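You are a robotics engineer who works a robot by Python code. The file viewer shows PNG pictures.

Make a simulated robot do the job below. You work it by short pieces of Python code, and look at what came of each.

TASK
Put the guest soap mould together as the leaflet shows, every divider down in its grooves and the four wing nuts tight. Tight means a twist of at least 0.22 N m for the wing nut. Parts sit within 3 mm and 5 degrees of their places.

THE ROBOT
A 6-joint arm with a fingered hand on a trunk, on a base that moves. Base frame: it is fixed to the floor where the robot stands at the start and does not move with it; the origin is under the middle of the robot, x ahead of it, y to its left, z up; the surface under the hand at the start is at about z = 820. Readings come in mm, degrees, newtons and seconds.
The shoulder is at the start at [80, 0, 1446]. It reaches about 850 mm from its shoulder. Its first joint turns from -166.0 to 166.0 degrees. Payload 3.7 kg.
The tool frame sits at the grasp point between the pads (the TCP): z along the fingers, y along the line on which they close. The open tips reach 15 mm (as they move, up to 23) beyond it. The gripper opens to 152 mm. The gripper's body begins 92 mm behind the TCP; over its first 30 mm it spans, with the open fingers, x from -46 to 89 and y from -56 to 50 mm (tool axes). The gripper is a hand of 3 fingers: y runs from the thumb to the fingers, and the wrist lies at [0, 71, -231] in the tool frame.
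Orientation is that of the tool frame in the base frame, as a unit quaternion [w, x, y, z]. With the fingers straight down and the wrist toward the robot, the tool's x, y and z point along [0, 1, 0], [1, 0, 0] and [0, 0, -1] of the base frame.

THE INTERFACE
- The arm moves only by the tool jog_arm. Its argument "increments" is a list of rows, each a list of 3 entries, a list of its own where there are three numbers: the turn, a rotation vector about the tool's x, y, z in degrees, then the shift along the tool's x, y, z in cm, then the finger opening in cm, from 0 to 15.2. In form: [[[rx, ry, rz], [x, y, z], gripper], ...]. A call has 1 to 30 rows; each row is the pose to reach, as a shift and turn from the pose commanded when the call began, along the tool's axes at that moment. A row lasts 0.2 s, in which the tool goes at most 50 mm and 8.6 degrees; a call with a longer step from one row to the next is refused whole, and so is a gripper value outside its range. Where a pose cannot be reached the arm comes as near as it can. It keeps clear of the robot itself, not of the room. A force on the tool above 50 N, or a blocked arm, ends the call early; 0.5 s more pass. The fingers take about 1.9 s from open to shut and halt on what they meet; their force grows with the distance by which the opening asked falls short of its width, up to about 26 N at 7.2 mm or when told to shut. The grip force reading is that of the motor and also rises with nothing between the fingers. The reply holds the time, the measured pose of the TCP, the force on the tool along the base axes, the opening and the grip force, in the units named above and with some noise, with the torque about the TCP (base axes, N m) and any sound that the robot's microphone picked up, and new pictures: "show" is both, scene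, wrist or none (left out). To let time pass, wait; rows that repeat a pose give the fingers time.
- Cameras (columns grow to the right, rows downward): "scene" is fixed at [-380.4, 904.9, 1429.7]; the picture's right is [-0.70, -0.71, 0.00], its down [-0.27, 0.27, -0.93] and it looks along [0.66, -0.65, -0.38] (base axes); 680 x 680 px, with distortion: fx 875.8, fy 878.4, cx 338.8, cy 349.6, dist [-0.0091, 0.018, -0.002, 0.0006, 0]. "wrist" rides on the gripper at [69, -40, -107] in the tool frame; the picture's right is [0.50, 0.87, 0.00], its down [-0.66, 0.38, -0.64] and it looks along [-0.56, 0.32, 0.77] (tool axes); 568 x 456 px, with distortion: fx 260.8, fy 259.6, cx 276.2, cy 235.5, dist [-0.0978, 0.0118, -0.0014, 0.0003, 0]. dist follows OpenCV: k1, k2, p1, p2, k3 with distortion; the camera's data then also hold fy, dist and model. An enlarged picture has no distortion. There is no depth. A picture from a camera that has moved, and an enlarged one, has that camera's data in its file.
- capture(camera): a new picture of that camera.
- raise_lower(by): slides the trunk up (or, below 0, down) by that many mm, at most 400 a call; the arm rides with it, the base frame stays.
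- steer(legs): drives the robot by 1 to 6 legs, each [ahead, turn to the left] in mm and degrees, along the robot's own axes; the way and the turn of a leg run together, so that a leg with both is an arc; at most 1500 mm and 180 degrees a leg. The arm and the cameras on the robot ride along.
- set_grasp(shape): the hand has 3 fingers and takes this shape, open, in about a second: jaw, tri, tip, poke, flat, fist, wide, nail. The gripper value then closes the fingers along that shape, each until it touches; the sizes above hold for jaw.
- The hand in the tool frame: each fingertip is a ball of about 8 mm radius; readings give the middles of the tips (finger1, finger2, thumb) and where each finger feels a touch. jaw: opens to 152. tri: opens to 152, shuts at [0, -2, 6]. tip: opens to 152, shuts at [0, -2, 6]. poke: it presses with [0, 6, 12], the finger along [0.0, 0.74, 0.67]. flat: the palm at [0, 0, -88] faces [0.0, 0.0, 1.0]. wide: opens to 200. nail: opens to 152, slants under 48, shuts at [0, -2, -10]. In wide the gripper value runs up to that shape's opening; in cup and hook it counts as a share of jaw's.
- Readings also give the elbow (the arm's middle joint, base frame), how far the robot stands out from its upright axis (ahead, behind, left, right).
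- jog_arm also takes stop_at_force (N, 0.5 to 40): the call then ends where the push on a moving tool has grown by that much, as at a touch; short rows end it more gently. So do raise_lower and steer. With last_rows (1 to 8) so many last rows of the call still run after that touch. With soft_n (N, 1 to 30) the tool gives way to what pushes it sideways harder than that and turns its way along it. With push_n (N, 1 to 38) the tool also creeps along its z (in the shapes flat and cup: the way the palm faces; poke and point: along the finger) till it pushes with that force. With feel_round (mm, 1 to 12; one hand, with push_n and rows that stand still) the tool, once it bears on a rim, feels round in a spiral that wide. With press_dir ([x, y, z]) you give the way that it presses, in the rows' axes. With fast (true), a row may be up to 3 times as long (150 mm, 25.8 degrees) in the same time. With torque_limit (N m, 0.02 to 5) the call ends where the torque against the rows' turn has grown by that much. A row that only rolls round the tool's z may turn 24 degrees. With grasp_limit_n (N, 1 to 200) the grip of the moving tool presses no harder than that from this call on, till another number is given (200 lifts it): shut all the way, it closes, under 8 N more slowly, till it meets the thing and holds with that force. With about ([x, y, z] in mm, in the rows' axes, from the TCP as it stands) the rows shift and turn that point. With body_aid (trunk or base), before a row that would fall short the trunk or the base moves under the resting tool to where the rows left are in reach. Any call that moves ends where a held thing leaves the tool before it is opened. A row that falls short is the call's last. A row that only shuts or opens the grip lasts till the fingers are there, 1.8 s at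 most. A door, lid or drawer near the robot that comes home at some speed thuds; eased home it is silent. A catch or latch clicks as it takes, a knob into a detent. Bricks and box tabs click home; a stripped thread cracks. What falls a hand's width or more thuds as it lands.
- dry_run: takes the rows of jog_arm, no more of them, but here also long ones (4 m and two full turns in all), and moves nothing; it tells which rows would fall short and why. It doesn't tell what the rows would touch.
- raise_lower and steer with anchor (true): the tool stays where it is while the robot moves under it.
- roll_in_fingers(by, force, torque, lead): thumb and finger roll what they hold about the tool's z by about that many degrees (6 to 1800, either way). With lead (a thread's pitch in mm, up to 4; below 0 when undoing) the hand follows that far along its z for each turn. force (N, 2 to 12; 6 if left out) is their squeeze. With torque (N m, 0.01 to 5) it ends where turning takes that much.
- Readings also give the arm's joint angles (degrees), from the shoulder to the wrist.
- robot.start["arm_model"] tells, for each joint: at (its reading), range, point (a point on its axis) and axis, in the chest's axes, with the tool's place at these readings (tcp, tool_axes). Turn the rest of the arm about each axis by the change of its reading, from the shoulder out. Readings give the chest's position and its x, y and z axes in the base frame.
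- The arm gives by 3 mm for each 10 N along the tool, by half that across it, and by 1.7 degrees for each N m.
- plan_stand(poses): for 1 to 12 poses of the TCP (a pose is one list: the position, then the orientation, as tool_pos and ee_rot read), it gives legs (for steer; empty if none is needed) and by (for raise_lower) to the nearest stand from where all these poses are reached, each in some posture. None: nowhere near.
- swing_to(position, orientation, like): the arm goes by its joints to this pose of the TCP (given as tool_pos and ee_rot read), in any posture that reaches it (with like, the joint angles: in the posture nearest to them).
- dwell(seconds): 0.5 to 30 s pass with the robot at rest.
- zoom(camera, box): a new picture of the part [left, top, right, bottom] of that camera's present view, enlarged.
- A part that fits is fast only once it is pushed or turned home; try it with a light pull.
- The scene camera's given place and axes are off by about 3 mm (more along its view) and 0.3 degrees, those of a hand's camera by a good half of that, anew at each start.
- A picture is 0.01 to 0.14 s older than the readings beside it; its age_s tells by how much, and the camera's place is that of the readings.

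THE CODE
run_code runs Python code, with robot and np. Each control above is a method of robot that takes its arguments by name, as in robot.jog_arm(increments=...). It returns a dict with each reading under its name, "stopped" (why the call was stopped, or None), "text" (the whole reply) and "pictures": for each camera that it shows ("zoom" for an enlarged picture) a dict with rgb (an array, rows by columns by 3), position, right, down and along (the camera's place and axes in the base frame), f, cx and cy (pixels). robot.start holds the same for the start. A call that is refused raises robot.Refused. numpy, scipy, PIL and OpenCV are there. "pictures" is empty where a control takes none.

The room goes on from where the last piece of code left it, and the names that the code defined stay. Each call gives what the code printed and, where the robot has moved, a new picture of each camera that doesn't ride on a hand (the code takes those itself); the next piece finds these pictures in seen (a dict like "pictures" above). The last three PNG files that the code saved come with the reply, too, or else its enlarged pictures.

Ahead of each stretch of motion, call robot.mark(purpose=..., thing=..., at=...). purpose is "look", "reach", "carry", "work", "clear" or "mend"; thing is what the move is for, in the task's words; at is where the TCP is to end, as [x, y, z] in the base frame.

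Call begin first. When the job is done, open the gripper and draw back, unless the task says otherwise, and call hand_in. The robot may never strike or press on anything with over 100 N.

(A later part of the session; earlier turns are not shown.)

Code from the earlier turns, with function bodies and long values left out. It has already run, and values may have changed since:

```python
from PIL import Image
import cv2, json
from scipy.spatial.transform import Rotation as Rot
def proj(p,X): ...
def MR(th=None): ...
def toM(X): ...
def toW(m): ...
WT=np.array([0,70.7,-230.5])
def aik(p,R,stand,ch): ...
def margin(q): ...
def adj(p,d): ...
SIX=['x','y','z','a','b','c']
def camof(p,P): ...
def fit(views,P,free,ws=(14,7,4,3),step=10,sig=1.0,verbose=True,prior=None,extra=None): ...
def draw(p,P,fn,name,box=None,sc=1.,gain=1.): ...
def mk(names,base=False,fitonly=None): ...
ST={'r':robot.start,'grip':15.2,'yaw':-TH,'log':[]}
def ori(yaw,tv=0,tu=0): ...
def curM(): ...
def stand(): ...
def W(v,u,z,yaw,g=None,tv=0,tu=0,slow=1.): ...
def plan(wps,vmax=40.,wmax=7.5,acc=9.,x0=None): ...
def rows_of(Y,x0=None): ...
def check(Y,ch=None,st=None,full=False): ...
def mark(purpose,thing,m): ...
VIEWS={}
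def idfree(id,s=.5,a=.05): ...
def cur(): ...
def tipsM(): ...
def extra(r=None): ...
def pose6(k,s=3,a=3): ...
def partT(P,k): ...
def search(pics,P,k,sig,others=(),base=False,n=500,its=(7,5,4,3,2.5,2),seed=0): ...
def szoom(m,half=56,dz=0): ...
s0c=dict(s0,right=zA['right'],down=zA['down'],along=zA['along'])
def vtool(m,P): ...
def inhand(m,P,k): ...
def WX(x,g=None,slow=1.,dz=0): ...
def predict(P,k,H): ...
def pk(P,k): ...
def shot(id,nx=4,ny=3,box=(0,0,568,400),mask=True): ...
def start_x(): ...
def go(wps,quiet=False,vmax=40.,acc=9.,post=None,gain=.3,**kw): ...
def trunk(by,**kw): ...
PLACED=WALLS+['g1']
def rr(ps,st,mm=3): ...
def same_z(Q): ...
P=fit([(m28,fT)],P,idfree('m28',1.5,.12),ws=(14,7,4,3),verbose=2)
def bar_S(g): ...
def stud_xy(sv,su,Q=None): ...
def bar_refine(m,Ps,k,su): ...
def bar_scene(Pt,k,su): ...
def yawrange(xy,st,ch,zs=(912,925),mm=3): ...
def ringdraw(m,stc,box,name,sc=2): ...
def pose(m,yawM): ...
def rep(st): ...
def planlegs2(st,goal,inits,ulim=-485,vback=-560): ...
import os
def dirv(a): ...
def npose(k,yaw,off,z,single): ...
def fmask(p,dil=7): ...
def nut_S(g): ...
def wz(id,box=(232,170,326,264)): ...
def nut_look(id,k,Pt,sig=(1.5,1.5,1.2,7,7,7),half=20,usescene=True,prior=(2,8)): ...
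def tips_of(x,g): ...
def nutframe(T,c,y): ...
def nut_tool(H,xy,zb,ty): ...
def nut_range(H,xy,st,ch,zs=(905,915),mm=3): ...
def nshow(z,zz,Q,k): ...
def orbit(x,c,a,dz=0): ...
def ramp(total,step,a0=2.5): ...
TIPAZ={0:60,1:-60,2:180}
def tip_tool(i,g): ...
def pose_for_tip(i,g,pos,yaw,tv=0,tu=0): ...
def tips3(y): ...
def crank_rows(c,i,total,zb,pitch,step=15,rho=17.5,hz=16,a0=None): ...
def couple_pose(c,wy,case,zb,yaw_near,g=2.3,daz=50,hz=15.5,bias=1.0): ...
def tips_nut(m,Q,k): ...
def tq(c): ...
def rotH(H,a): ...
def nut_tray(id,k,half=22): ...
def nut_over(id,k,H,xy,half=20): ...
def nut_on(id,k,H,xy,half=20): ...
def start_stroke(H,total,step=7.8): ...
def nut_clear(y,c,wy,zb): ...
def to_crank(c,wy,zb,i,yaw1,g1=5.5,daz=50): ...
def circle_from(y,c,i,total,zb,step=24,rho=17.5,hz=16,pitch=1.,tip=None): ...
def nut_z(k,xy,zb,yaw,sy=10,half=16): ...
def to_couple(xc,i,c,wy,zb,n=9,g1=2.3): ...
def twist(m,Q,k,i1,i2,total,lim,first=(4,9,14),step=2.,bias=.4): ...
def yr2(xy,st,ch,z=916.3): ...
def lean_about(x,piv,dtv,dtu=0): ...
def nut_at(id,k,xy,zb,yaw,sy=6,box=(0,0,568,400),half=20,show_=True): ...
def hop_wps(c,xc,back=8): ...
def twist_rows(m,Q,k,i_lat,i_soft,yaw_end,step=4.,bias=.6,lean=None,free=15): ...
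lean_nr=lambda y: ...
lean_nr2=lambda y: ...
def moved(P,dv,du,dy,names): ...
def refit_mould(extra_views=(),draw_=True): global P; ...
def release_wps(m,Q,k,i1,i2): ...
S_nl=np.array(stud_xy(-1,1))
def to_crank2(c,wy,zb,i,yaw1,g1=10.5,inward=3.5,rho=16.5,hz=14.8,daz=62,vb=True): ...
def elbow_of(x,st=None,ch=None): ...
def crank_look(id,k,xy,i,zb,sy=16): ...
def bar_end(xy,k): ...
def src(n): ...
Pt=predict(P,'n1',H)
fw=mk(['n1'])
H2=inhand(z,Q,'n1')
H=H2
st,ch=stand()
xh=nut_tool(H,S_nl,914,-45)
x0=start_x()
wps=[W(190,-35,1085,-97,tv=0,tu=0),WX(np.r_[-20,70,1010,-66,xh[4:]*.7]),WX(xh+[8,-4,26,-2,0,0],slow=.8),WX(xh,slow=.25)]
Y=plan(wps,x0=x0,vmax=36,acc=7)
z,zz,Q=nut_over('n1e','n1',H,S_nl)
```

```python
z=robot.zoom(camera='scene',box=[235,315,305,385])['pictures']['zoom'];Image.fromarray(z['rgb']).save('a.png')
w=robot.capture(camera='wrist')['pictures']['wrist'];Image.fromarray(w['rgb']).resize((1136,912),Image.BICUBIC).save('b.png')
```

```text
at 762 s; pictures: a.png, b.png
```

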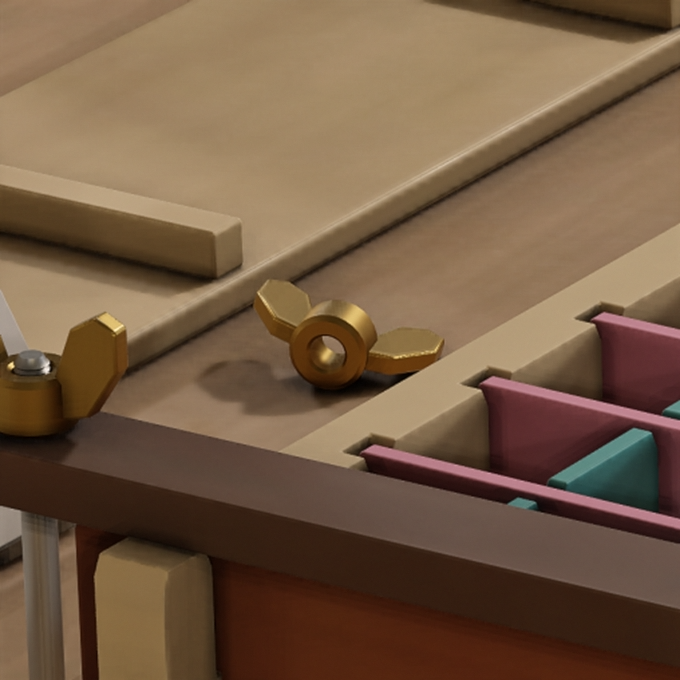

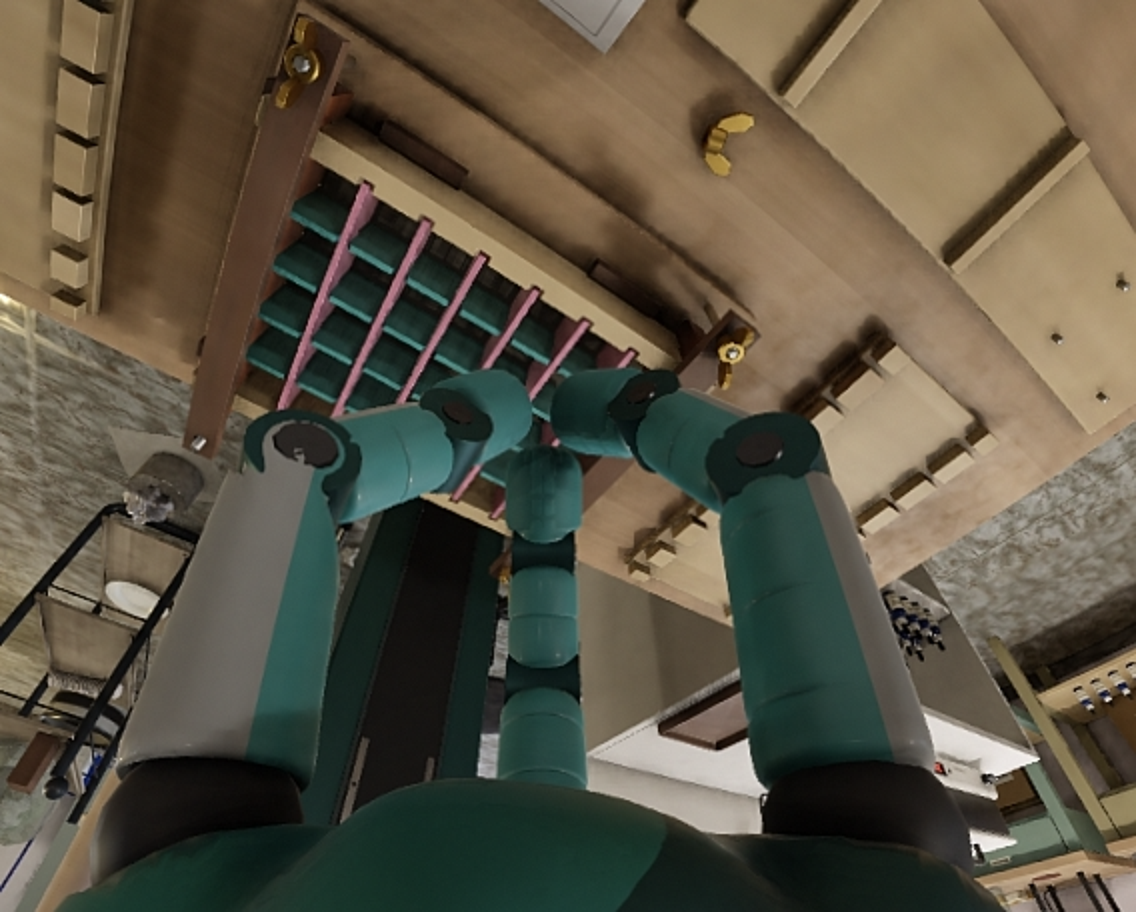

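```python
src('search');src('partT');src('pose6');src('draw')
print({k:round(v,2) for k,v in P.items() if k in ('zt','T','tz','bz','table')},[k for k in P if len(k)<=3][:80])
sc=adj(s0c,[P['S'+k] for k in SIX]);print(toM(np.array(sc['position'])),np.array(sc['along'])@MR())
```

```text
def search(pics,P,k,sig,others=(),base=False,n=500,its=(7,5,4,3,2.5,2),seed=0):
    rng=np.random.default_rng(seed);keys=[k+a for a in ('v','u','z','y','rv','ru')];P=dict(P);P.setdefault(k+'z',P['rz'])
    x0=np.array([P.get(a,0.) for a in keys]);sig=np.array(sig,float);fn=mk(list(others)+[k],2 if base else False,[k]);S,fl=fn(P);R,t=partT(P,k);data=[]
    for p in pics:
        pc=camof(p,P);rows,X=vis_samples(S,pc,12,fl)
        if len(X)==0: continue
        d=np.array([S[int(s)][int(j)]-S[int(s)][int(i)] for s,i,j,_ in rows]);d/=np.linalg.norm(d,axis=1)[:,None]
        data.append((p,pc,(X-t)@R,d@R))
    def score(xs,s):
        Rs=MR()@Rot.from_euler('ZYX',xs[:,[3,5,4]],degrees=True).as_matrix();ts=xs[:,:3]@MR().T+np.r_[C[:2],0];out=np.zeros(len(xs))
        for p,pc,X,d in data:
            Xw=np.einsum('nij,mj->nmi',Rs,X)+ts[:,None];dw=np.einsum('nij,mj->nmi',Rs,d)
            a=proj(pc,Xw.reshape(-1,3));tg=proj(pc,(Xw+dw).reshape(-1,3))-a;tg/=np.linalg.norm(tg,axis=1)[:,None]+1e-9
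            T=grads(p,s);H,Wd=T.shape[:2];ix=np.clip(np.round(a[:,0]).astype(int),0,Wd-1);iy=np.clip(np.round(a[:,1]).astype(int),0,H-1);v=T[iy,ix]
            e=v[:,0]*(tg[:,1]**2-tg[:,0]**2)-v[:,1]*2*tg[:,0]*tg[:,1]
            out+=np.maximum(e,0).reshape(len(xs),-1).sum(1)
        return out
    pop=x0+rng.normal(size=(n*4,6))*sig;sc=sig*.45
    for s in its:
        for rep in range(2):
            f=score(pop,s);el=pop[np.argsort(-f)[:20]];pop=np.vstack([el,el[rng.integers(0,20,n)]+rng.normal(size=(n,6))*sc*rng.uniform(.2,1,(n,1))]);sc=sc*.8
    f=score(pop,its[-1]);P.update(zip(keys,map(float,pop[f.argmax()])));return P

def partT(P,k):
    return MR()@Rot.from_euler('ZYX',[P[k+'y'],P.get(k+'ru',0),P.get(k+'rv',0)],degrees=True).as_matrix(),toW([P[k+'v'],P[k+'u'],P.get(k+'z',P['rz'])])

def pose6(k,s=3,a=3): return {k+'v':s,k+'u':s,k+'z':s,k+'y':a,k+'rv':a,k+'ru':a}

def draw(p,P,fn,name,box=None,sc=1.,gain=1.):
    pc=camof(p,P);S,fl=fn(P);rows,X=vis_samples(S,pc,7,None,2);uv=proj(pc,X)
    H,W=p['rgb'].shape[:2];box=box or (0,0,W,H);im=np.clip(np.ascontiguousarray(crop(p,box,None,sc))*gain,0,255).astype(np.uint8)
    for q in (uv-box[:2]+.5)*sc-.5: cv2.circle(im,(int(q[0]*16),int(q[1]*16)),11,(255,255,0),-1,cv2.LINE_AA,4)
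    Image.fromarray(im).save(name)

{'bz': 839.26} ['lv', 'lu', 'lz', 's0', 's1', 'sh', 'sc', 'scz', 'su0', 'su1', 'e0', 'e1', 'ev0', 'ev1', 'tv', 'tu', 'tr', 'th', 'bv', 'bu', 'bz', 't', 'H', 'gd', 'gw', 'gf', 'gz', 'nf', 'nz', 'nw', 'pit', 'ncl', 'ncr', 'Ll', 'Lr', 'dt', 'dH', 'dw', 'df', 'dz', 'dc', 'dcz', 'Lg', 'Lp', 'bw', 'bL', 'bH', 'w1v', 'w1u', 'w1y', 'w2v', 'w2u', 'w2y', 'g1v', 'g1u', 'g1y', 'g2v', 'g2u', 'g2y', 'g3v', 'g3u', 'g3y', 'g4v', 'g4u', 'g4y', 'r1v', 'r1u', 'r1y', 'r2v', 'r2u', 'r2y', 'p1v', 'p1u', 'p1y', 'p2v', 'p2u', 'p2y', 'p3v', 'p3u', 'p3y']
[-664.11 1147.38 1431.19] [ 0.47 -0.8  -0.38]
at 762 s; pictures: none, as the robot has not moved
```

```python
def ray(pc,uv):
    d=np.array(pc['along'])+np.array(pc['right'])*(uv[0]-pc['cx'])/pc['f']+np.array(pc['down'])*(uv[1]-pc['cy'])/pc['f'];return np.array(pc['position']),d/np.linalg.norm(d)
zs=robot.zoom(camera='scene',box=[235,315,305,385])['pictures']['zoom'];zs['cam']='S'
o_,d_=ray(camof(zs,P),(327,354));print([toM(o_+d_*(h-o_[2])/d_[2]).round(1) for h in (827,829,831)])
g0=toM(o_+d_*(829-o_[2])/d_[2])
m=fmask(shot('n1f',4,3,(0,0,568,400)),15)
Pt=fit([(m,mk(PLACED,True))],P,idfree('n1f',.8,.1),ws=(8,4,3),verbose=2)
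zw=wz('n1f',(330,38,400,108));zz=fmask(szoom(g0,16),9)
res=[]
for rv,y in ((90,215),(-90,35)):
    Pq=dict(Pt,n1v=g0[0],n1u=g0[1],n1z=829.,n1y=y,n1rv=rv,n1ru=19.*(1 if rv<0 else -1))
    R,t=partT(Pq,'n1');print((MR().T@R).round(2))
```

```text
[array([199.4, -53.2, 827. ]), array([196.5, -49.2, 829. ]), array([193.7, -45.3, 831. ])]
n,med: [(835, 0.77)]
n1f_x=0.36(0.42) n1f_y=-0.52(0.40) n1f_z=0.28(0.25) n1f_a=-0.00(0.07) n1f_b=0.02(0.07) n1f_c=-0.01(0.05)
[[-0.77  0.27 -0.57]
 [-0.54  0.19  0.82]
 [ 0.33  0.95  0.  ]]
[[ 0.77 -0.27 -0.57]
 [ 0.54 -0.19  0.82]
 [-0.33 -0.95  0.  ]]
at 762 s; pictures: 1835_zoom.png, 1836_zoom.png, 1837_zoom.png
```

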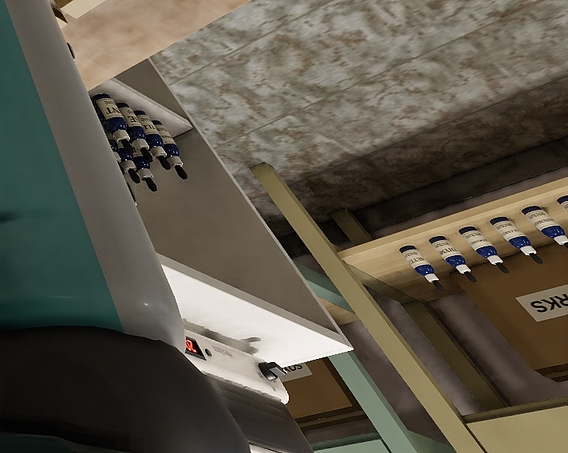

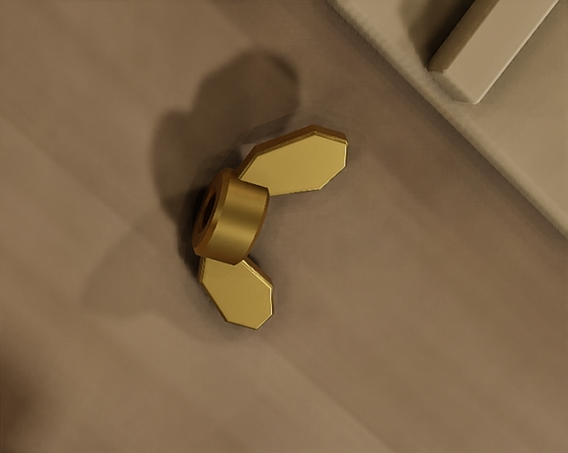

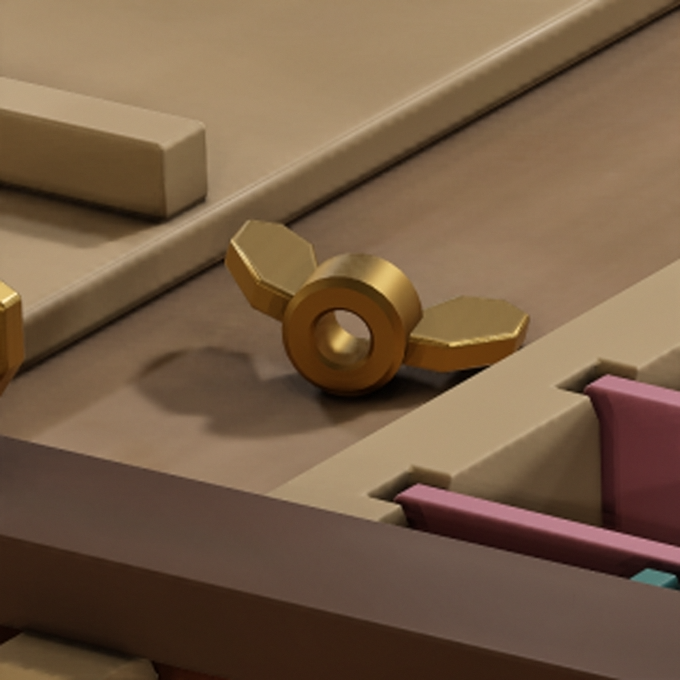

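```python
Pq=dict(Pt,n1v=g0[0],n1u=g0[1],n1z=829.,n1y=22.,n1rv=90.,n1ru=-19.);fw=mk(['n1'])
Q=search([zw,zz],Pq,'n1',(1.5,1.5,1,7,4,4),n=400,its=(12,9,6,4,3,2))
Q=fit([(zw,fw),(zz,fw)],Q,pose6('n1',2,6),ws=(6,4,3),step=4,verbose=2)
nshow(zw,zz,Q,'n1');QL=Q
print(pk(Q,'n1'));R,t=partT(Q,'n1');print((MR().T@R).round(2))
print({k:round(P[k],2) for k in P if k.startswith('n') and k[1] not in '1234'},P['rz'],P['bw'],P['bL'],P['bH'],P['tv'],P['tu'],P['tr'],P['th'])
```

```text
n,med: [(217, 0.98), (424, 0.78)]
n1v=198.78(0.08) n1u=-52.08(0.09) n1z=827.53(0.08) n1y=19.49(0.27) n1rv=91.89(0.31) n1ru=-15.64(0.24)
[198.78 -52.08 827.53  19.49  91.89 -15.64]
[[ 0.91 -0.24  0.34]
 [ 0.32 -0.12 -0.94]
 [ 0.27  0.96 -0.03]]
{'nf': 1.91, 'nz': 2.6, 'nw': 15.14, 'ncl': 124.38, 'ncr': 90.54, 'nR': 7.54, 'nh': 10.39, 'nt': 3.28, 'nz0': 828.3, 'nc': 1.01, 'nr': 3.96, 'nb': 0.81} 828.323610413172 21.939878515143413 278.06178912083857 9.74971185576824 124.29157655666185 124.39464255769265 2.9640414958894157 51.00000014915289
at 762 s; pictures: a.png
```

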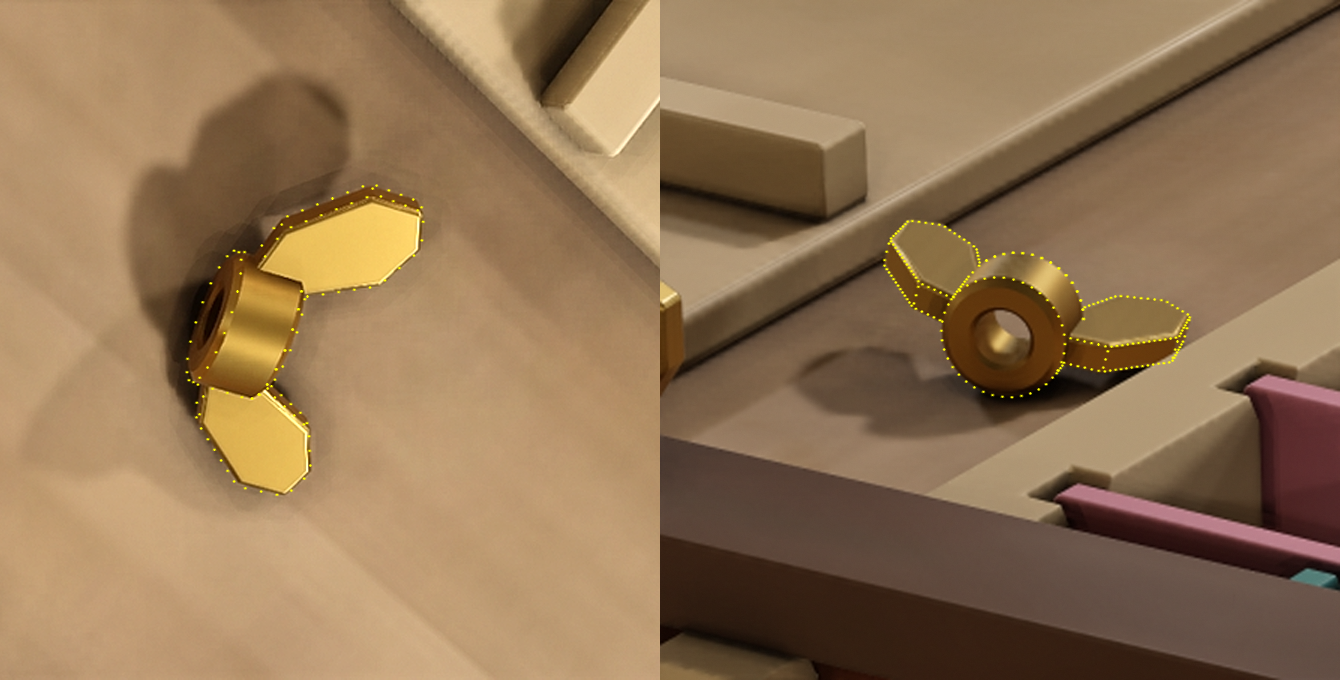

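```python
rowsT=[]
for L in ST['log']:
    T=L.get('touch');F=L.get('fingertips')
    if not T or not F: continue
    for i,(t,f) in enumerate(zip(T,F)):
        if t is None or isinstance(t,str): continue
        t=np.array(t,float);f=np.array(f,float);e=f[:2]/np.linalg.norm(f[:2]);d=t-f
        rowsT.append([i,np.linalg.norm(f[:2]),d[:2]@e,e[0]*d[1]-e[1]*d[0],d[2],np.linalg.norm(d)])
rowsT=np.array(rowsT);print(len(rowsT));print(rowsT[rowsT[:,4]>4].round(1))
z=szoom(tipsM().mean(0)+[0,0,10],28);Image.fromarray(z['rgb']).save('a.png')
print([ (proj(camof(z,P),toW(t))[0]).round(0) for t in tipsM()], z['f']/np.linalg.norm(toW(tipsM()[0])-z['position']))
```

```text
261
[[ 0.   8.1 -3.2  4.3  6.6  8.5]
 [ 0.   8.1 -2.9  4.   7.6  9.1]
 [ 0.   8.1 -3.1  3.8  7.7  9.1]
 [ 0.   8.1 -3.6  4.5  6.5  8.7]
 [ 1.   8.9 -2.   4.   4.3  6.2]
 [ 0.  11.1 -3.4  3.2  6.9  8.3]
 [ 1.  11.9 -4.6 -4.1  7.4  9.6]
 [ 0.  11.1 -3.3  2.5  6.3  7.5]
 [ 1.  11.9 -4.1 -3.9  8.   9.8]
 [ 0.  11.1 -2.7  2.4  6.7  7.6]
 [ 1.  11.9 -4.6 -3.8  7.   9.2]
 [ 0.  11.1 -2.9  2.4  6.4  7.4]
 [ 1.  11.9 -4.3 -4.1  7.6  9.6]
 [ 0.  11.1 -1.7  1.7  7.   7.4]
 [ 1.  11.9 -3.9 -3.8  7.6  9.3]
 [ 0.  11.1 -1.9  1.9  6.5  7. ]
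 [ 1.  11.9 -3.8 -4.1  6.6  8.7]
 [ 0.  11.1 -2.1  1.5  6.3  6.8]
 [ 2.  20.   1.7 -3.6  8.9  9.7]
 [ 1.  20.5 -1.9 -2.3  9.7 10.2]]
[array([295., 392.]), array([429., 415.]), array([291., 427.])] 7.219334941166471
at 762 s; pictures: a.png
```

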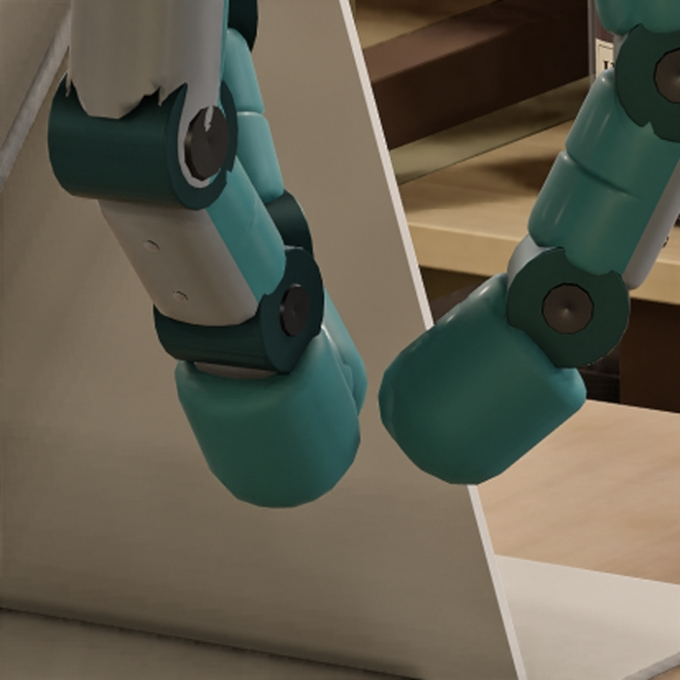

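```python
Rn=MR().T@partT(QL,'n1')[0];Dv=-Rn[:2,2]/np.linalg.norm(Rn[:2,2]);nb=pk(QL,'n1')[:3];print(Dv,np.degrees(np.arctan2(Dv[1],Dv[0])))
def ball_tool(i,g):
    t=tip_tool(i,g).astype(float);t[:2]*=1+2.3/np.linalg.norm(t[:2]);t[2]-=.7;return t
def roll_pose(s,dz,yaw=-86,g=4.2,d0=3.,tv=-4,tu=0,nb_=None):
    b=nb if nb_ is None else nb_
    pos=np.r_[b[:2]+(s-d0)*Dv,b[2]+7.5+10.3+dz];return np.r_[pos-ori(yaw,tv,tu)@ball_tool(2,g),yaw,tv,tu]
st,ch=stand()
for tv in (-4,4):
    x=roll_pose(0,0,tv=tv);print(x.round(1),tips3(np.r_[x,4.2]).round(1).tolist(),'wrist',(x[:3]+ori(*x[3:])@WT).round(0),'cam corner',(x[:3]+ori(*x[3:])@np.array([89,-56,-107])).round(0))
    print(rr([roll_pose(s,dz,tv=tv) for s,dz in ((0,20),(0,0),(26,0))],st,5))
for y in (-55,-115): print(y,rr([np.array([196,-45,z,y,0,0.]) for z in (835,860)],st,5))
```

```text
[-0.34  0.94] 109.9961213453229
[202.4 -86.4 850.5 -86.   -4.    0. ] [[228.2, -99.3, 842.6], [177.7, -102.8, 846.2], [199.9, -57.2, 844.6]] wrist [ 223. -157. 1080.] cam corner [295. -24. 951.]
(1210, 1305)
[201.6 -86.4 850.8 -86.    4.    0. ] [[228.3, -99.3, 846.6], [177.8, -102.8, 843.1], [200.0, -57.2, 844.6]] wrist [ 190. -157. 1081.] cam corner [279. -24. 963.]
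(1210, 1375)
-55 None
-115 (1080, 1395)
at 762 s; pictures: none, as the robot has not moved
```

```python
pc=camof(VIEWS['n1f'],QL)
za=wz('n1f',(262,0,422,128));Image.fromarray(za['rgb']).resize((1136,912),Image.BICUBIC).save('a.png')
zb_=szoom(curM()[:3]+[40,10,110],60);Image.fromarray(zb_['rgb']).save('b.png')
p,R=cur()
im=zb_['rgb'].copy()
for x in (46,89):
    for y in (-56,-20):
        for z_ in (-92,-122):
            q=proj(camof(zb_,P),p+R@np.array([x,y,z_]))[0];cv2.circle(im,(int(q[0]),int(q[1])),3,(255,255,0) if (x,y)!=(89,-56) else (255,0,0),-1)
q=proj(camof(zb_,P),p+R@np.array([69,-40,-107]))[0];cv2.circle(im,(int(q[0]),int(q[1])),3,(0,255,0),-1)
Image.fromarray(im).save('b.png');print(pk(P,'n2'),pk(P,'n3'))
```

```text
[ 124.4  -118.39  894.35 -159.59    0.      0.  ] [-124.02 -116.3   894.5  -138.82    0.      0.  ]
at 762 s; pictures: a.png, b.png
```

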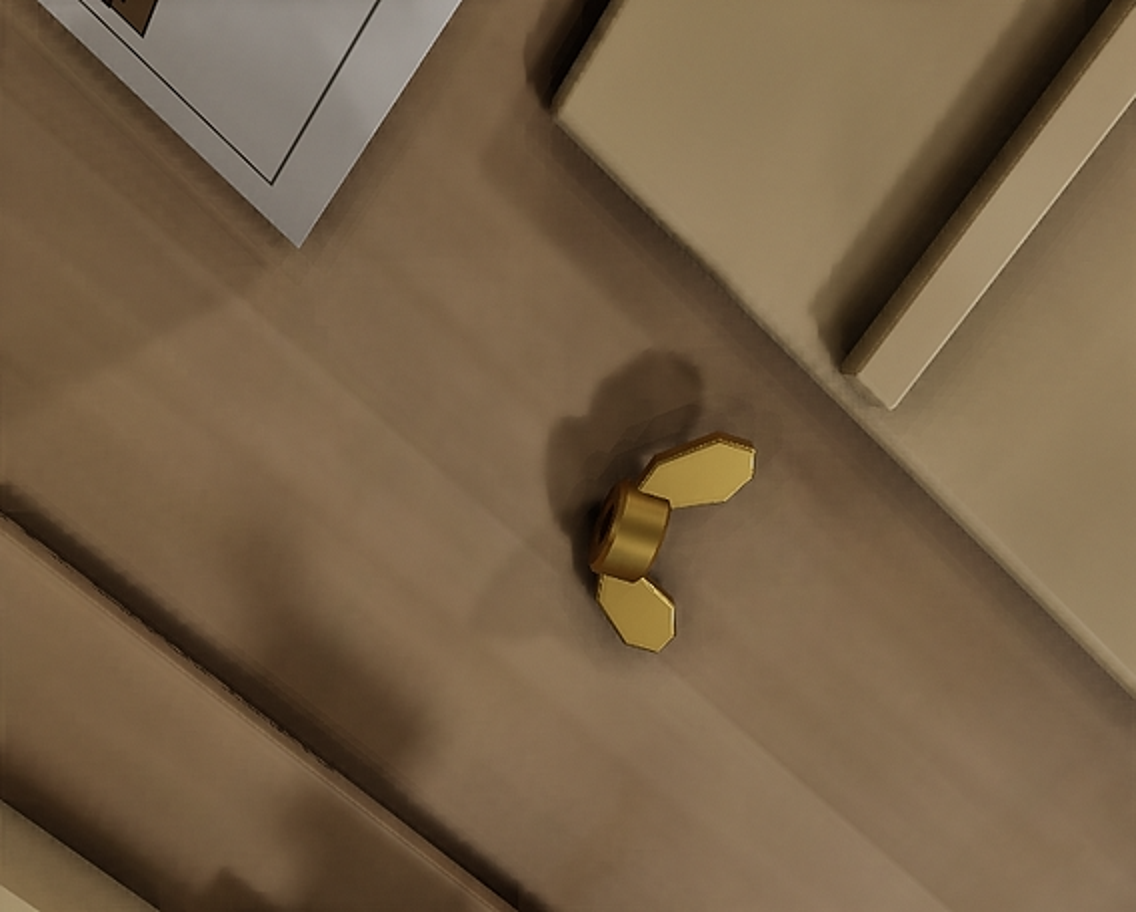

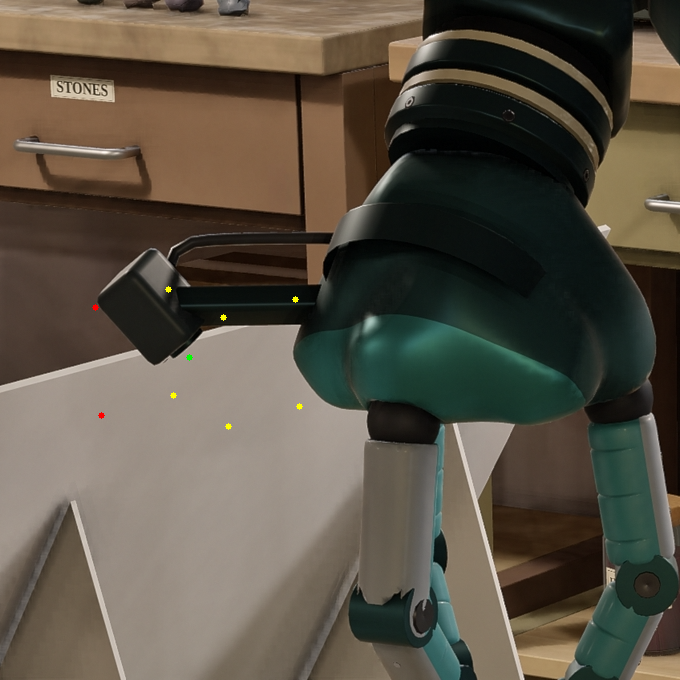

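```python
pcz=camof(za,QL);k_=za['rgb'].shape[1]/1136
def onz(uv,h): o_,d_=ray(pcz,np.array(uv)*k_);return toM(o_+d_*(h-o_[2])/d_[2]).round(1)
print('leaflet corner',onz((299,246),820),'tray corner',onz((556,115),827.6),onz((1120,685),827.6),'batten',[onz((a,b),h) for a,b in ((860,376),(892,408)) for h in (833.6,837.6)],'base edge',onz((10,515),839.3),onz((510,905),839.3))
# batten top from the scene: its near top corner
for uv in ((222,237),(242,220)):
    o_,d_=ray(camof(zs,P),uv);print([toM(o_+d_*(h-o_[2])/d_[2]).round(1) for h in (833.6,835.6,837.6)])
```

```text
leaflet corner [199.5  18.3 820. ] tray corner [235.   -6.8 827.6] [ 234.3 -156.6  827.6] batten [array([238.2, -73.3, 833.6]), array([237.6, -72. , 837.6]), array([238.2, -81.5, 833.6]), array([237.6, -80.1, 837.6])] base edge [140.7  40.9 839.3] [138.8 -80.7 839.3]
[array([241.3, -78.5, 833.6]), array([238.3, -74.4, 835.6]), array([235.3, -70.3, 837.6])]
[array([243.2, -87.8, 833.6]), array([240.2, -83.6, 835.6]), array([237.1, -79.5, 837.6])]
at 762 s; pictures: none, as the robot has not moved
```

```python
a0=cv2.cvtColor(robot.start['pictures']['scene']['rgb'],cv2.COLOR_RGB2GRAY).astype(np.float32);a1=cv2.cvtColor(robot.capture(camera='scene')['pictures']['scene']['rgb'],cv2.COLOR_RGB2GRAY).astype(np.float32)
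for b in ((110,230,200,320),(10,330,110,440),(165,320,225,385)):
    sl=np.s_[b[1]:b[3],b[0]:b[2]];print(cv2.phaseCorrelate(a0[sl].copy(),a1[sl].copy()))
def hand_spheres(x,g):
    r=g*5+8.3;S=[]
    for az in (30,150,270):
        e=np.array([np.cos(np.radians(az)),np.sin(np.radians(az)),0]);zz_=np.array([0,0,1.])
        pts=[(r+3,5.3),(r+19-(r-12.5)*.33,-10-(r-12.5)*.1),(48.5+(r-12.5)*.58,-43),(42,-92)]
        for (r0,z0),(r1,z1) in zip(pts,pts[1:]):
            for t in np.linspace(0,1,5): S.append(np.r_[e*(r0+(r1-r0)*t)+zz_*(z0+(z1-z0)*t),10.5])
        S.append(np.r_[e*30+zz_*-112,24])
    S.append([77,-44.5,-119,20]);S=np.array(S);return x[:3]+S[:,:3]@ori(*x[3:6]).T,S[:,3]
def boxd(p,lo,hi): return np.linalg.norm(np.maximum(np.maximum(np.array(lo)-p,p-np.array(hi)),0),axis=1)
def obst(x,g):
    p,R=hand_spheres(x,g);o={}
    o['batten']=(boxd(p,(237.5,-80.3,820),(340,-71.5,837.6))-R).min();o['tray']=(boxd(p,(234.5,-300,820),(360,-7,827.6))-R).min();o['table']=(p[:,2]-820-R).min()
    o['base']=(boxd(p,(-140,-135,820),(141,150,839.3))-R).min();o['wall']=(boxd(p,(-100,-125,820),(108,135,886))-R).min();o['bar']=(boxd(p,(-140,-130.5,885),(140,-107,895))-R).min()
    w=dirv(20.4);o['nut']=min((np.linalg.norm(p-np.r_[124.4+a*w[0],-118.4+a*w[1],h],axis=1)-R-2).min() for a in (10,17) for h in (902,908,915))
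    n=np.array([-.888,0,.46]);t=np.array([.46,0,.888]);q=p-np.array([197,18,820]);loc=np.c_[q@n,q[:,1],q@t];o['leaf']=(boxd(loc,(-150,0,0),(0,430,300))-R).min()
    return o
def roll_pose(s,dz,yaw=-86,g=4.2,d0=3.,tv=-4,tu=0,nb_=None,i=2):
    b=nb if nb_ is None else nb_
    pos=np.r_[b[:2]+(s-d0)*Dv,b[2]+7.5+10.3+dz];return np.r_[pos-ori(yaw,tv,tu)@ball_tool(i,g),yaw,tv,tu]
res=[]
for i in range(3):
  for yaw in range(-165,-60,6):
    for g in (3.0,3.8,4.6):
      for tv in (-8,-4,0,4,8):
        for tu in (-8,-4,0,4,8):
            xs=[roll_pose(s,dz,yaw,g,3,tv,tu,i=i) for s,dz in ((0,-1.5),(18,-3),(21,8))];os_=[obst(x,g) for x in xs]
            o={k:min(a[k] for a in os_) for k in os_[0]};sc=min(min(v*(1.6 if k in('batten','tray','table','base') else 1) for k,v in o.items()),20)
            res.append((sc,i,yaw,g,tv,tu,(yaw+TIPAZ[i]-110+180)%360-180,{k:round(v) for k,v in o.items()}))
res.sort(key=lambda a:-a[0])
for a in res[:8]: print(a)
print()
for a in [a for a in res if abs(a[6])<20 or abs(a[6])>160][:10]: print(a)
```

```text
((-0.016868140514255003, 0.004546724355897425), 0.9893328807972096)
((0.005743833294800993, 0.004179031193231708), 0.9806980377833049)
((-0.035535109596629866, 0.018184739683796636), 0.9670127674385354)
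(np.float64(17.649261242285547), 1, -147, 4.6, 8, -8, 43, {'batten': 11, 'tray': 12, 'table': 12, 'base': 34, 'wall': 46, 'bar': 66, 'nut': 65, 'leaf': 18})
(np.float64(17.57926044092292), 1, -147, 3.8, 8, -8, 43, {'batten': 12, 'tray': 11, 'table': 12, 'base': 32, 'wall': 44, 'bar': 66, 'nut': 63, 'leaf': 18})
(np.float64(17.152917288896653), 2, -111, 3.0, -8, -8, -41, {'batten': 26, 'tray': 24, 'table': 12, 'base': 11, 'wall': 23, 'bar': 17, 'nut': 21, 'leaf': 18})
(np.float64(16.64378402335393), 1, -147, 3.0, 8, 0, 43, {'batten': 10, 'tray': 10, 'table': 12, 'base': 32, 'wall': 43, 'bar': 60, 'nut': 57, 'leaf': 24})
(np.float64(16.447656764480055), 1, -147, 3.0, 8, -4, 43, {'batten': 12, 'tray': 10, 'table': 12, 'base': 32, 'wall': 43, 'bar': 62, 'nut': 59, 'leaf': 21})
(np.float64(16.267206190881968), 1, -153, 4.6, 8, -8, 37, {'batten': 10, 'tray': 13, 'table': 12, 'base': 34, 'wall': 47, 'bar': 61, 'nut': 58, 'leaf': 27})
(np.float64(16.124141159872853), 1, -147, 3.0, 8, -8, 43, {'batten': 13, 'tray': 10, 'table': 12, 'base': 31, 'wall': 43, 'bar': 62, 'nut': 60, 'leaf': 17})
(np.float64(15.733235120603588), 1, -153, 4.6, 8, -4, 37, {'batten': 10, 'tray': 13, 'table': 12, 'base': 35, 'wall': 47, 'bar': 61, 'nut': 57, 'leaf': 30})

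(np.float64(8.292827681144855), 0, -111, 3.0, -8, 8, -161, {'batten': 23, 'tray': 27, 'table': 12, 'base': 5, 'wall': 16, 'bar': 46, 'nut': 48, 'leaf': 13})
(np.float64(7.982396249221843), 0, -117, 3.0, -8, 8, -167, {'batten': 24, 'tray': 27, 'table': 12, 'base': 7, 'wall': 18, 'bar': 53, 'nut': 55, 'leaf': 8})
(np.float64(7.751235963427678), 2, -87, 3.0, -8, 0, -17, {'batten': 5, 'tray': 6, 'table': 8, 'base': 21, 'wall': 39, 'bar': 11, 'nut': 10, 'leaf': 10})
(np.float64(7.672969236189701), 0, -117, 3.0, -4, 8, -167, {'batten': 25, 'tray': 27, 'table': 12, 'base': 5, 'wall': 13, 'bar': 53, 'nut': 54, 'leaf': 9})
(np.float64(7.224969524603413), 2, -87, 3.0, -4, 0, -17, {'batten': 6, 'tray': 7, 'table': 10, 'base': 20, 'wall': 35, 'bar': 8, 'nut': 7, 'leaf': 10})
(np.float64(7.0182085758175194), 0, -111, 3.0, -8, 4, -161, {'batten': 24, 'tray': 27, 'table': 12, 'base': 4, 'wall': 16, 'bar': 50, 'nut': 52, 'leaf': 8})
(np.float64(6.95682253342342), 2, -63, 4.6, 8, -8, 7, {'batten': 6, 'tray': 15, 'table': 12, 'base': 38, 'wall': 52, 'bar': 19, 'nut': 16, 'leaf': 7})
(np.float64(6.952094363484662), 2, -63, 3.0, 8, -8, 7, {'batten': 4, 'tray': 13, 'table': 12, 'base': 37, 'wall': 51, 'bar': 19, 'nut': 19, 'leaf': 7})
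(np.float64(6.926383371305754), 2, -63, 3.8, 8, -8, 7, {'batten': 5, 'tray': 14, 'table': 12, 'base': 38, 'wall': 51, 'bar': 18, 'nut': 17, 'leaf': 7})
(np.float64(6.811280237028868), 2, -75, 3.0, 8, -4, -5, {'batten': 5, 'tray': 13, 'table': 12, 'base': 25, 'wall': 37, 'bar': 7, 'nut': 9, 'leaf': 8})
at 762 s; pictures: none, as the robot has not moved
```

```python
RP=dict(yaw=-109,g=3.0,tv=-6,tu=-6,i=2)
xs=[roll_pose(s,dz,**RP) for s,dz in ((0,14),(0,-1.5),(18,-3),(21,8))]
for x in xs: print(x.round(1),{k:round(v) for k,v in obst(x,3.0).items()})
st,ch=stand();print(rr(xs,st,5),rr(xs,st,10),ch,curM())
drop=140
x0=start_x()-[0,0,drop,0,0,0]
xh=roll_pose(0,7,**RP)
wps=[WX(np.r_[170,-55,915,-100,-3,-3],2.6),WX(xh+[-1,1,22,1,0,0],3.0,slow=.7),WX(xh,3.0,slow=.3)]
ST['grip']=1.1
Y=plan(wps,x0=x0);check(Y,ch=ch-drop)
for y in Y: o=obst(y[:6],y[6]);k=min(o,key=o.get);print(y.round(1),k,round(o[k]))
print(min(obst(x0,1.1).values()),elbow_of(xs[1],ch=ch-drop),elbow_of(x0,ch=ch-drop))
```

```text
[ 192.2  -78.4  868.  -109.    -6.    -6. ] {'batten': 32, 'tray': 33, 'table': 29, 'base': 26, 'wall': 33, 'bar': 15, 'nut': 16, 'leaf': 36}
[ 192.2  -78.4  852.5 -109.    -6.    -6. ] {'batten': 25, 'tray': 22, 'table': 13, 'base': 17, 'wall': 28, 'bar': 13, 'nut': 16, 'leaf': 33}
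[ 186.   -61.5  851.  -109.    -6.    -6. ] {'batten': 24, 'tray': 26, 'table': 12, 'base': 11, 'wall': 22, 'bar': 29, 'nut': 33, 'leaf': 21}
[ 185.   -58.6  862.  -109.    -6.    -6. ] {'batten': 30, 'tray': 34, 'table': 23, 'base': 17, 'wall': 25, 'bar': 32, 'nut': 36, 'leaf': 23}
(1155, 1375) (1200, 1370) 1467.7 [ 115.59   -4.94 1062.97  -87.15   -0.97    0.97]
9 rows; min margin 9.8 at row 0; max joint step 7
[119.9  -8.7 922.9 -88.   -1.    0.7   1.2] wall 21
[130.6 -18.2 922.5 -90.2  -1.2   0.1   1.6] wall 22
[147.5 -33.5 920.6 -93.9  -1.7  -1.    2. ] wall 26
[167.3 -52.3 915.9 -99.2  -2.8  -2.7   2.5] wall 35
[ 181.   -66.4  906.1 -103.7   -4.3   -4.5    2.8] nut 25
[ 189.4  -75.5  891.  -107.    -5.8   -5.8    3. ] nut 19
[ 191.6  -77.8  878.2 -108.3   -6.    -6.     3. ] bar 16
[ 192.1  -78.3  866.7 -108.9   -6.    -6.     3. ] bar 15
[ 192.2  -78.4  861.  -109.    -6.    -6.     3. ] bar 14
21.252222497019943 (array([ -67.97, -146.25, 1114.11]), array([ 193.72, -120.68, 1089.82])) (array([-120.75, -128.87, 1063.43]), array([ 123.01,  -79.46, 1152.14]))
at 762 s; pictures: none, as the robot has not moved
```

```python
mark('mend','wing nut',xh)
trunk(-drop)
ST['chain']=curM()
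r=go(wps,grasp_limit_n=4.5);extra()
def lying(id,Pq,sig=None,half=18):
    m=fmask(shot(id,4,3,(0,0,568,400)),15)
    Pq=fit([(m,mk(PLACED,True))],Pq,idfree(id,.8,.1),ws=(8,4,3),verbose=2)
    cc=proj(camof(m,Pq),partT(Pq,'n1')[1]+partT(Pq,'n1')[0]@[0,0,9])[0]/(m['rgb'].shape[1]/568)
    z=wz(id,(int(cc[0])-55,int(cc[1])-44,int(cc[0])+55,int(cc[1])+44));zz=fmask(szoom(pk(Pq,'n1')[:3]+[0,0,7],half),9);fw=mk(['n1'])
    if sig is not None: Pq=search([z,zz],Pq,'n1',sig,n=400,its=(9,6,4,3,2))
    Q=fit([(z,fw),(zz,fw)],Pq,pose6('n1',1,4)|idfree(id,.7,.05),ws=(10,6,4,3),step=4,verbose=2);nshow(z,zz,Q,'n1');return z,zz,Q
z,zz,Q=lying('n1g',QL)
def ballM(z,Q,i=2):
    p,R=vtool(z,Q);t=np.array(ST['r']['fingertips'][i],float);t[:2]*=1+2.3/np.linalg.norm(t[:2]);t[2]-=.7;return toM(p+R@t)
b=ballM(z,Q);e=b-pk(Q,'n1')[:3];print('ball d',-e[:2]@Dv,'lat',e[0]*Dv[1]-e[1]*Dv[0],'gap',e[2]-17.8)
```

```text
t 764.6 M [114.22  -4.73 925.93 -87.26  -0.76   0.95] F [ 0.6 -0.2  0.5] T [-0.   -0.01  0.03] gap 11.2 gf 0.0 stop: None
chain err [-1.36  0.22  2.96 -0.11  0.21 -0.03] ((np.float64(-417.6193994233823), np.float64(-167.39599937462097), np.float64(-3.610120895838614)), np.float64(1329.3))
t 766.9 M [ 191.57  -80.72  860.22 -109.3    -6.09   -6.39] F [0.6 0.6 0.4] T [ 0.01 -0.01 -0.02] gap 30.6 gf 0.2 stop: None
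  rows 9 margin 10 err [-0.63 -2.35 -0.75 -0.3  -0.09 -0.39]
fingertips: [[18.9, 10.8, 6.1], [-19.2, 10.8, 5.8], [0.4, -22.9, 5.8]] | joint angles: [-9.1, 45.8, 0.0, 47.9, 30.4, -83.1, 115.2]
n,med: [(518, 0.74)]
n1g_x=0.29(0.28) n1g_y=-1.09(0.19) n1g_z=-0.21(0.27) n1g_a=0.03(0.05) n1g_b=-0.04(0.06) n1g_c=-0.00(0.04)
n,med: [(388, 0.43), (434, 0.77)]
n1v=198.78(0.31) n1u=-52.22(0.43) n1z=827.15(0.22) n1y=19.85(0.16) n1rv=90.58(0.25) n1ru=-16.75(0.16) n1g_x=0.32(0.47) n1g_y=-0.97(0.37) n1g_z=-0.36(0.38) n1g_a=0.03(0.05) n1g_b=-0.04(0.05) n1g_c=-0.01(0.05)
ball d 5.992888103557092 lat -0.234078229809763 gap 6.209933219441108
at 767 s; pictures: scene, a.png
```

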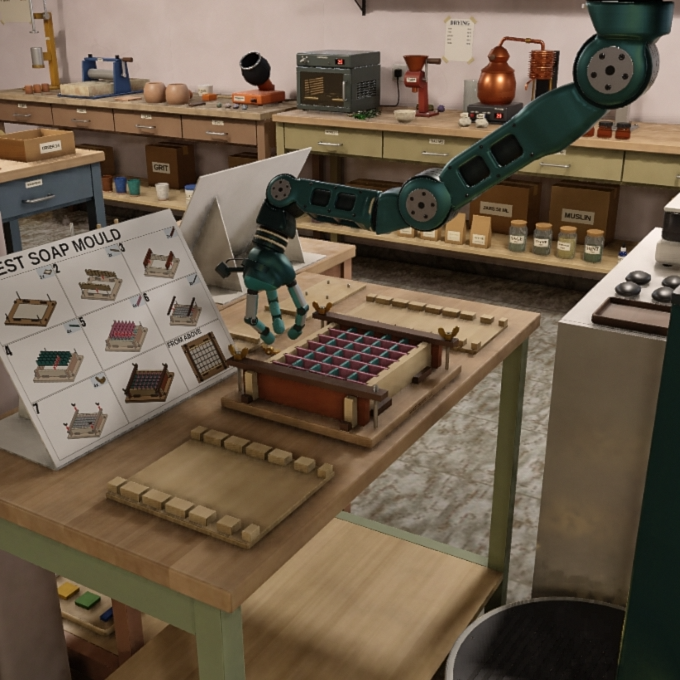

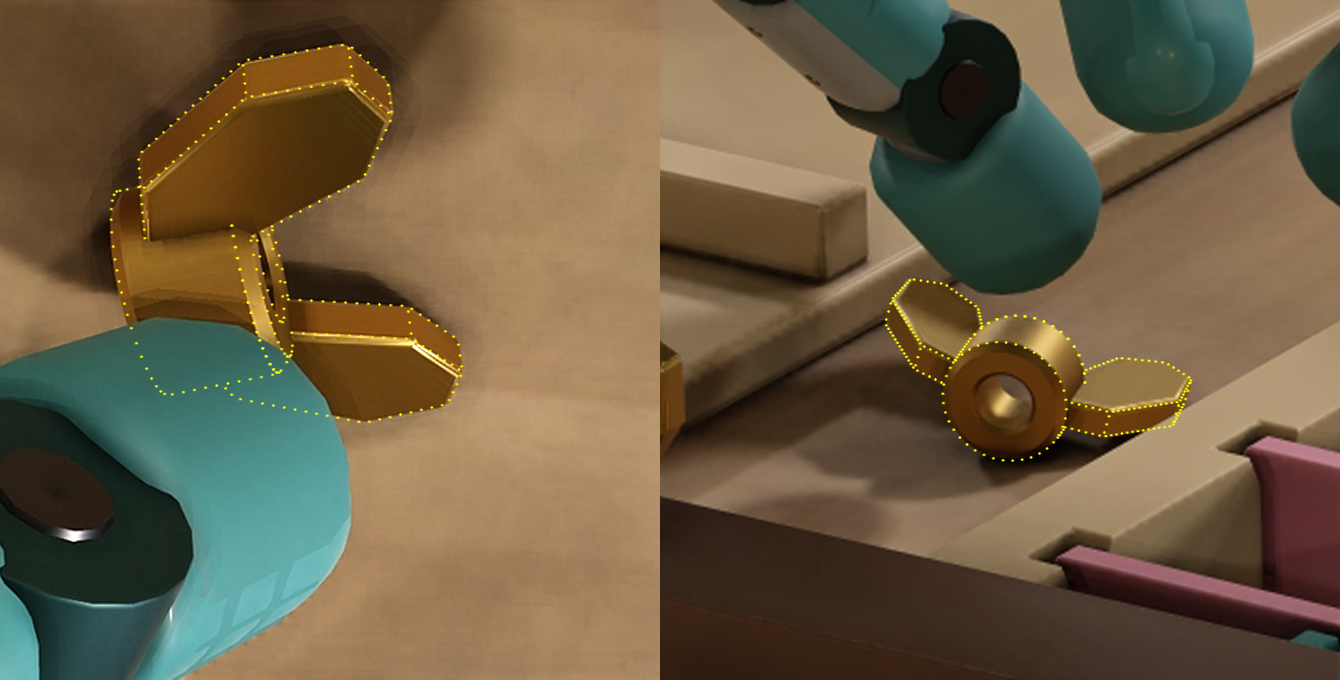

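```python
def ballshow(z,zz,Q,b,name='a.png',R=10.3):
    ims=[]
    for p in (z,zz):
        draw(p,Q,mk(['n1']),'t.png',None,1.,1.3);im=np.array(Image.open('t.png'));pc_=camof(p,Q);bw=toW(b);v=bw-np.array(pc_['position']);v/=np.linalg.norm(v);e1=np.cross(v,[0,0,1.]);e1/=np.linalg.norm(e1);e2=np.cross(v,e1)
        for q in proj(pc_,np.array([bw+R*(np.cos(a)*e1+np.sin(a)*e2) for a in np.linspace(0,6.28,60)])): cv2.circle(im,(int(q[0]),int(q[1])),1,(255,0,0),-1)
        ims.append(cv2.resize(im,None,fx=680/len(im),fy=680/len(im)))
    os.remove('t.png');Image.fromarray(np.hstack(ims)).save(name)
ballshow(z,zz,Q,b)
```

```text
at 767 s; pictures: a.png
```

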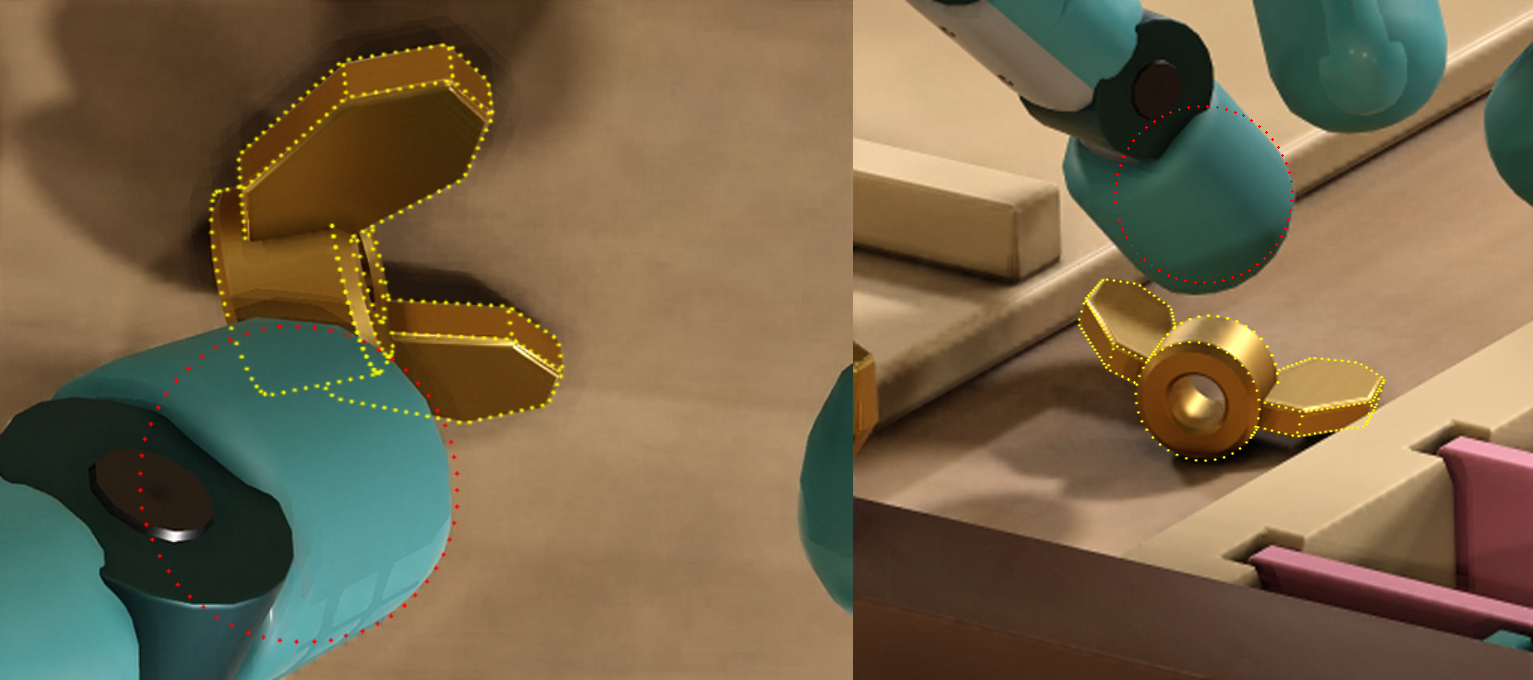

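```python
QL=Q;x0=start_x();wv=np.array([Dv[1],-Dv[0]])
sh=np.r_[2.9*Dv-.4*wv,0,0,0,0]
Y=np.array([np.r_[x0+sh*k+[0,0,dz,0,0,0],3.0] for k,dz in ((.6,-1.5),(1,-3),(1,-4),(1,-4.7),(1,-5.3),(1,-5.8),(1,-6.3),(1,-6.8),(1,-7.3))])
mark('mend','wing nut',Y[-1])
r=go(Y,stop_at_force=1.6);extra()
z,zz,Q=lying('n1h',QL)
b=ballM(z,Q);e=b-pk(Q,'n1')[:3];print('ball d',-e[:2]@Dv,'lat',e[:2]@wv,'gap',e[2]-17.8);ballshow(z,zz,Q,b)
def touchM(z,Q,i=2):
    t=ST['r'].get('touch');
    if not t or t[i] is None or isinstance(t[i],str): return None
    p,R=vtool(z,Q);Rk,tk=partT(Q,'n1');return (Rk.T@(p+R@np.array(t[i],float)-tk)).round(1)
print('touch in nut frame',touchM(z,Q))
```

```text
t 768.8 M [ 191.74  -76.82  853.5  -109.2    -6.01   -6.38] F [0.5 0.3 0.5] T [-0.01  0.    0.01] gap 30.7 gf 0.1 stop: None
  rows 9 margin 26 err [ 1.1  -0.33  0.05 -0.11  0.01 -0.27]
fingertips: [[18.9, 10.8, 6.1], [-19.2, 10.8, 5.8], [0.4, -22.9, 5.8]] | touch: [-, -, [-1.1, -24.6, 15.4]] | joint angles: [-9.5, 46.1, 0.0, 45.8, 30.5, -81.3, 114.5]
n,med: [(492, 0.85)]
n1h_x=0.73(0.30) n1h_y=-1.22(0.19) n1h_z=-0.05(0.28) n1h_a=0.04(0.05) n1h_b=-0.02(0.07) n1h_c=0.00(0.04)
n,med: [(392, 0.49), (316, 0.81)]
n1v=198.86(0.31) n1u=-52.37(0.44) n1z=827.12(0.23) n1y=19.86(0.17) n1rv=90.72(0.29) n1ru=-16.56(0.17) n1h_x=0.89(0.47) n1h_y=-1.00(0.37) n1h_z=-0.03(0.37) n1h_a=0.04(0.05) n1h_b=-0.02(0.05) n1h_c=-0.00(0.05)
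ball d 2.7812002606131814 lat 0.9020527268334905 gap -0.6798074145169046
touch in nut frame [0.1 7.4 2.9]
at 769 s; pictures: scene, a.png
```

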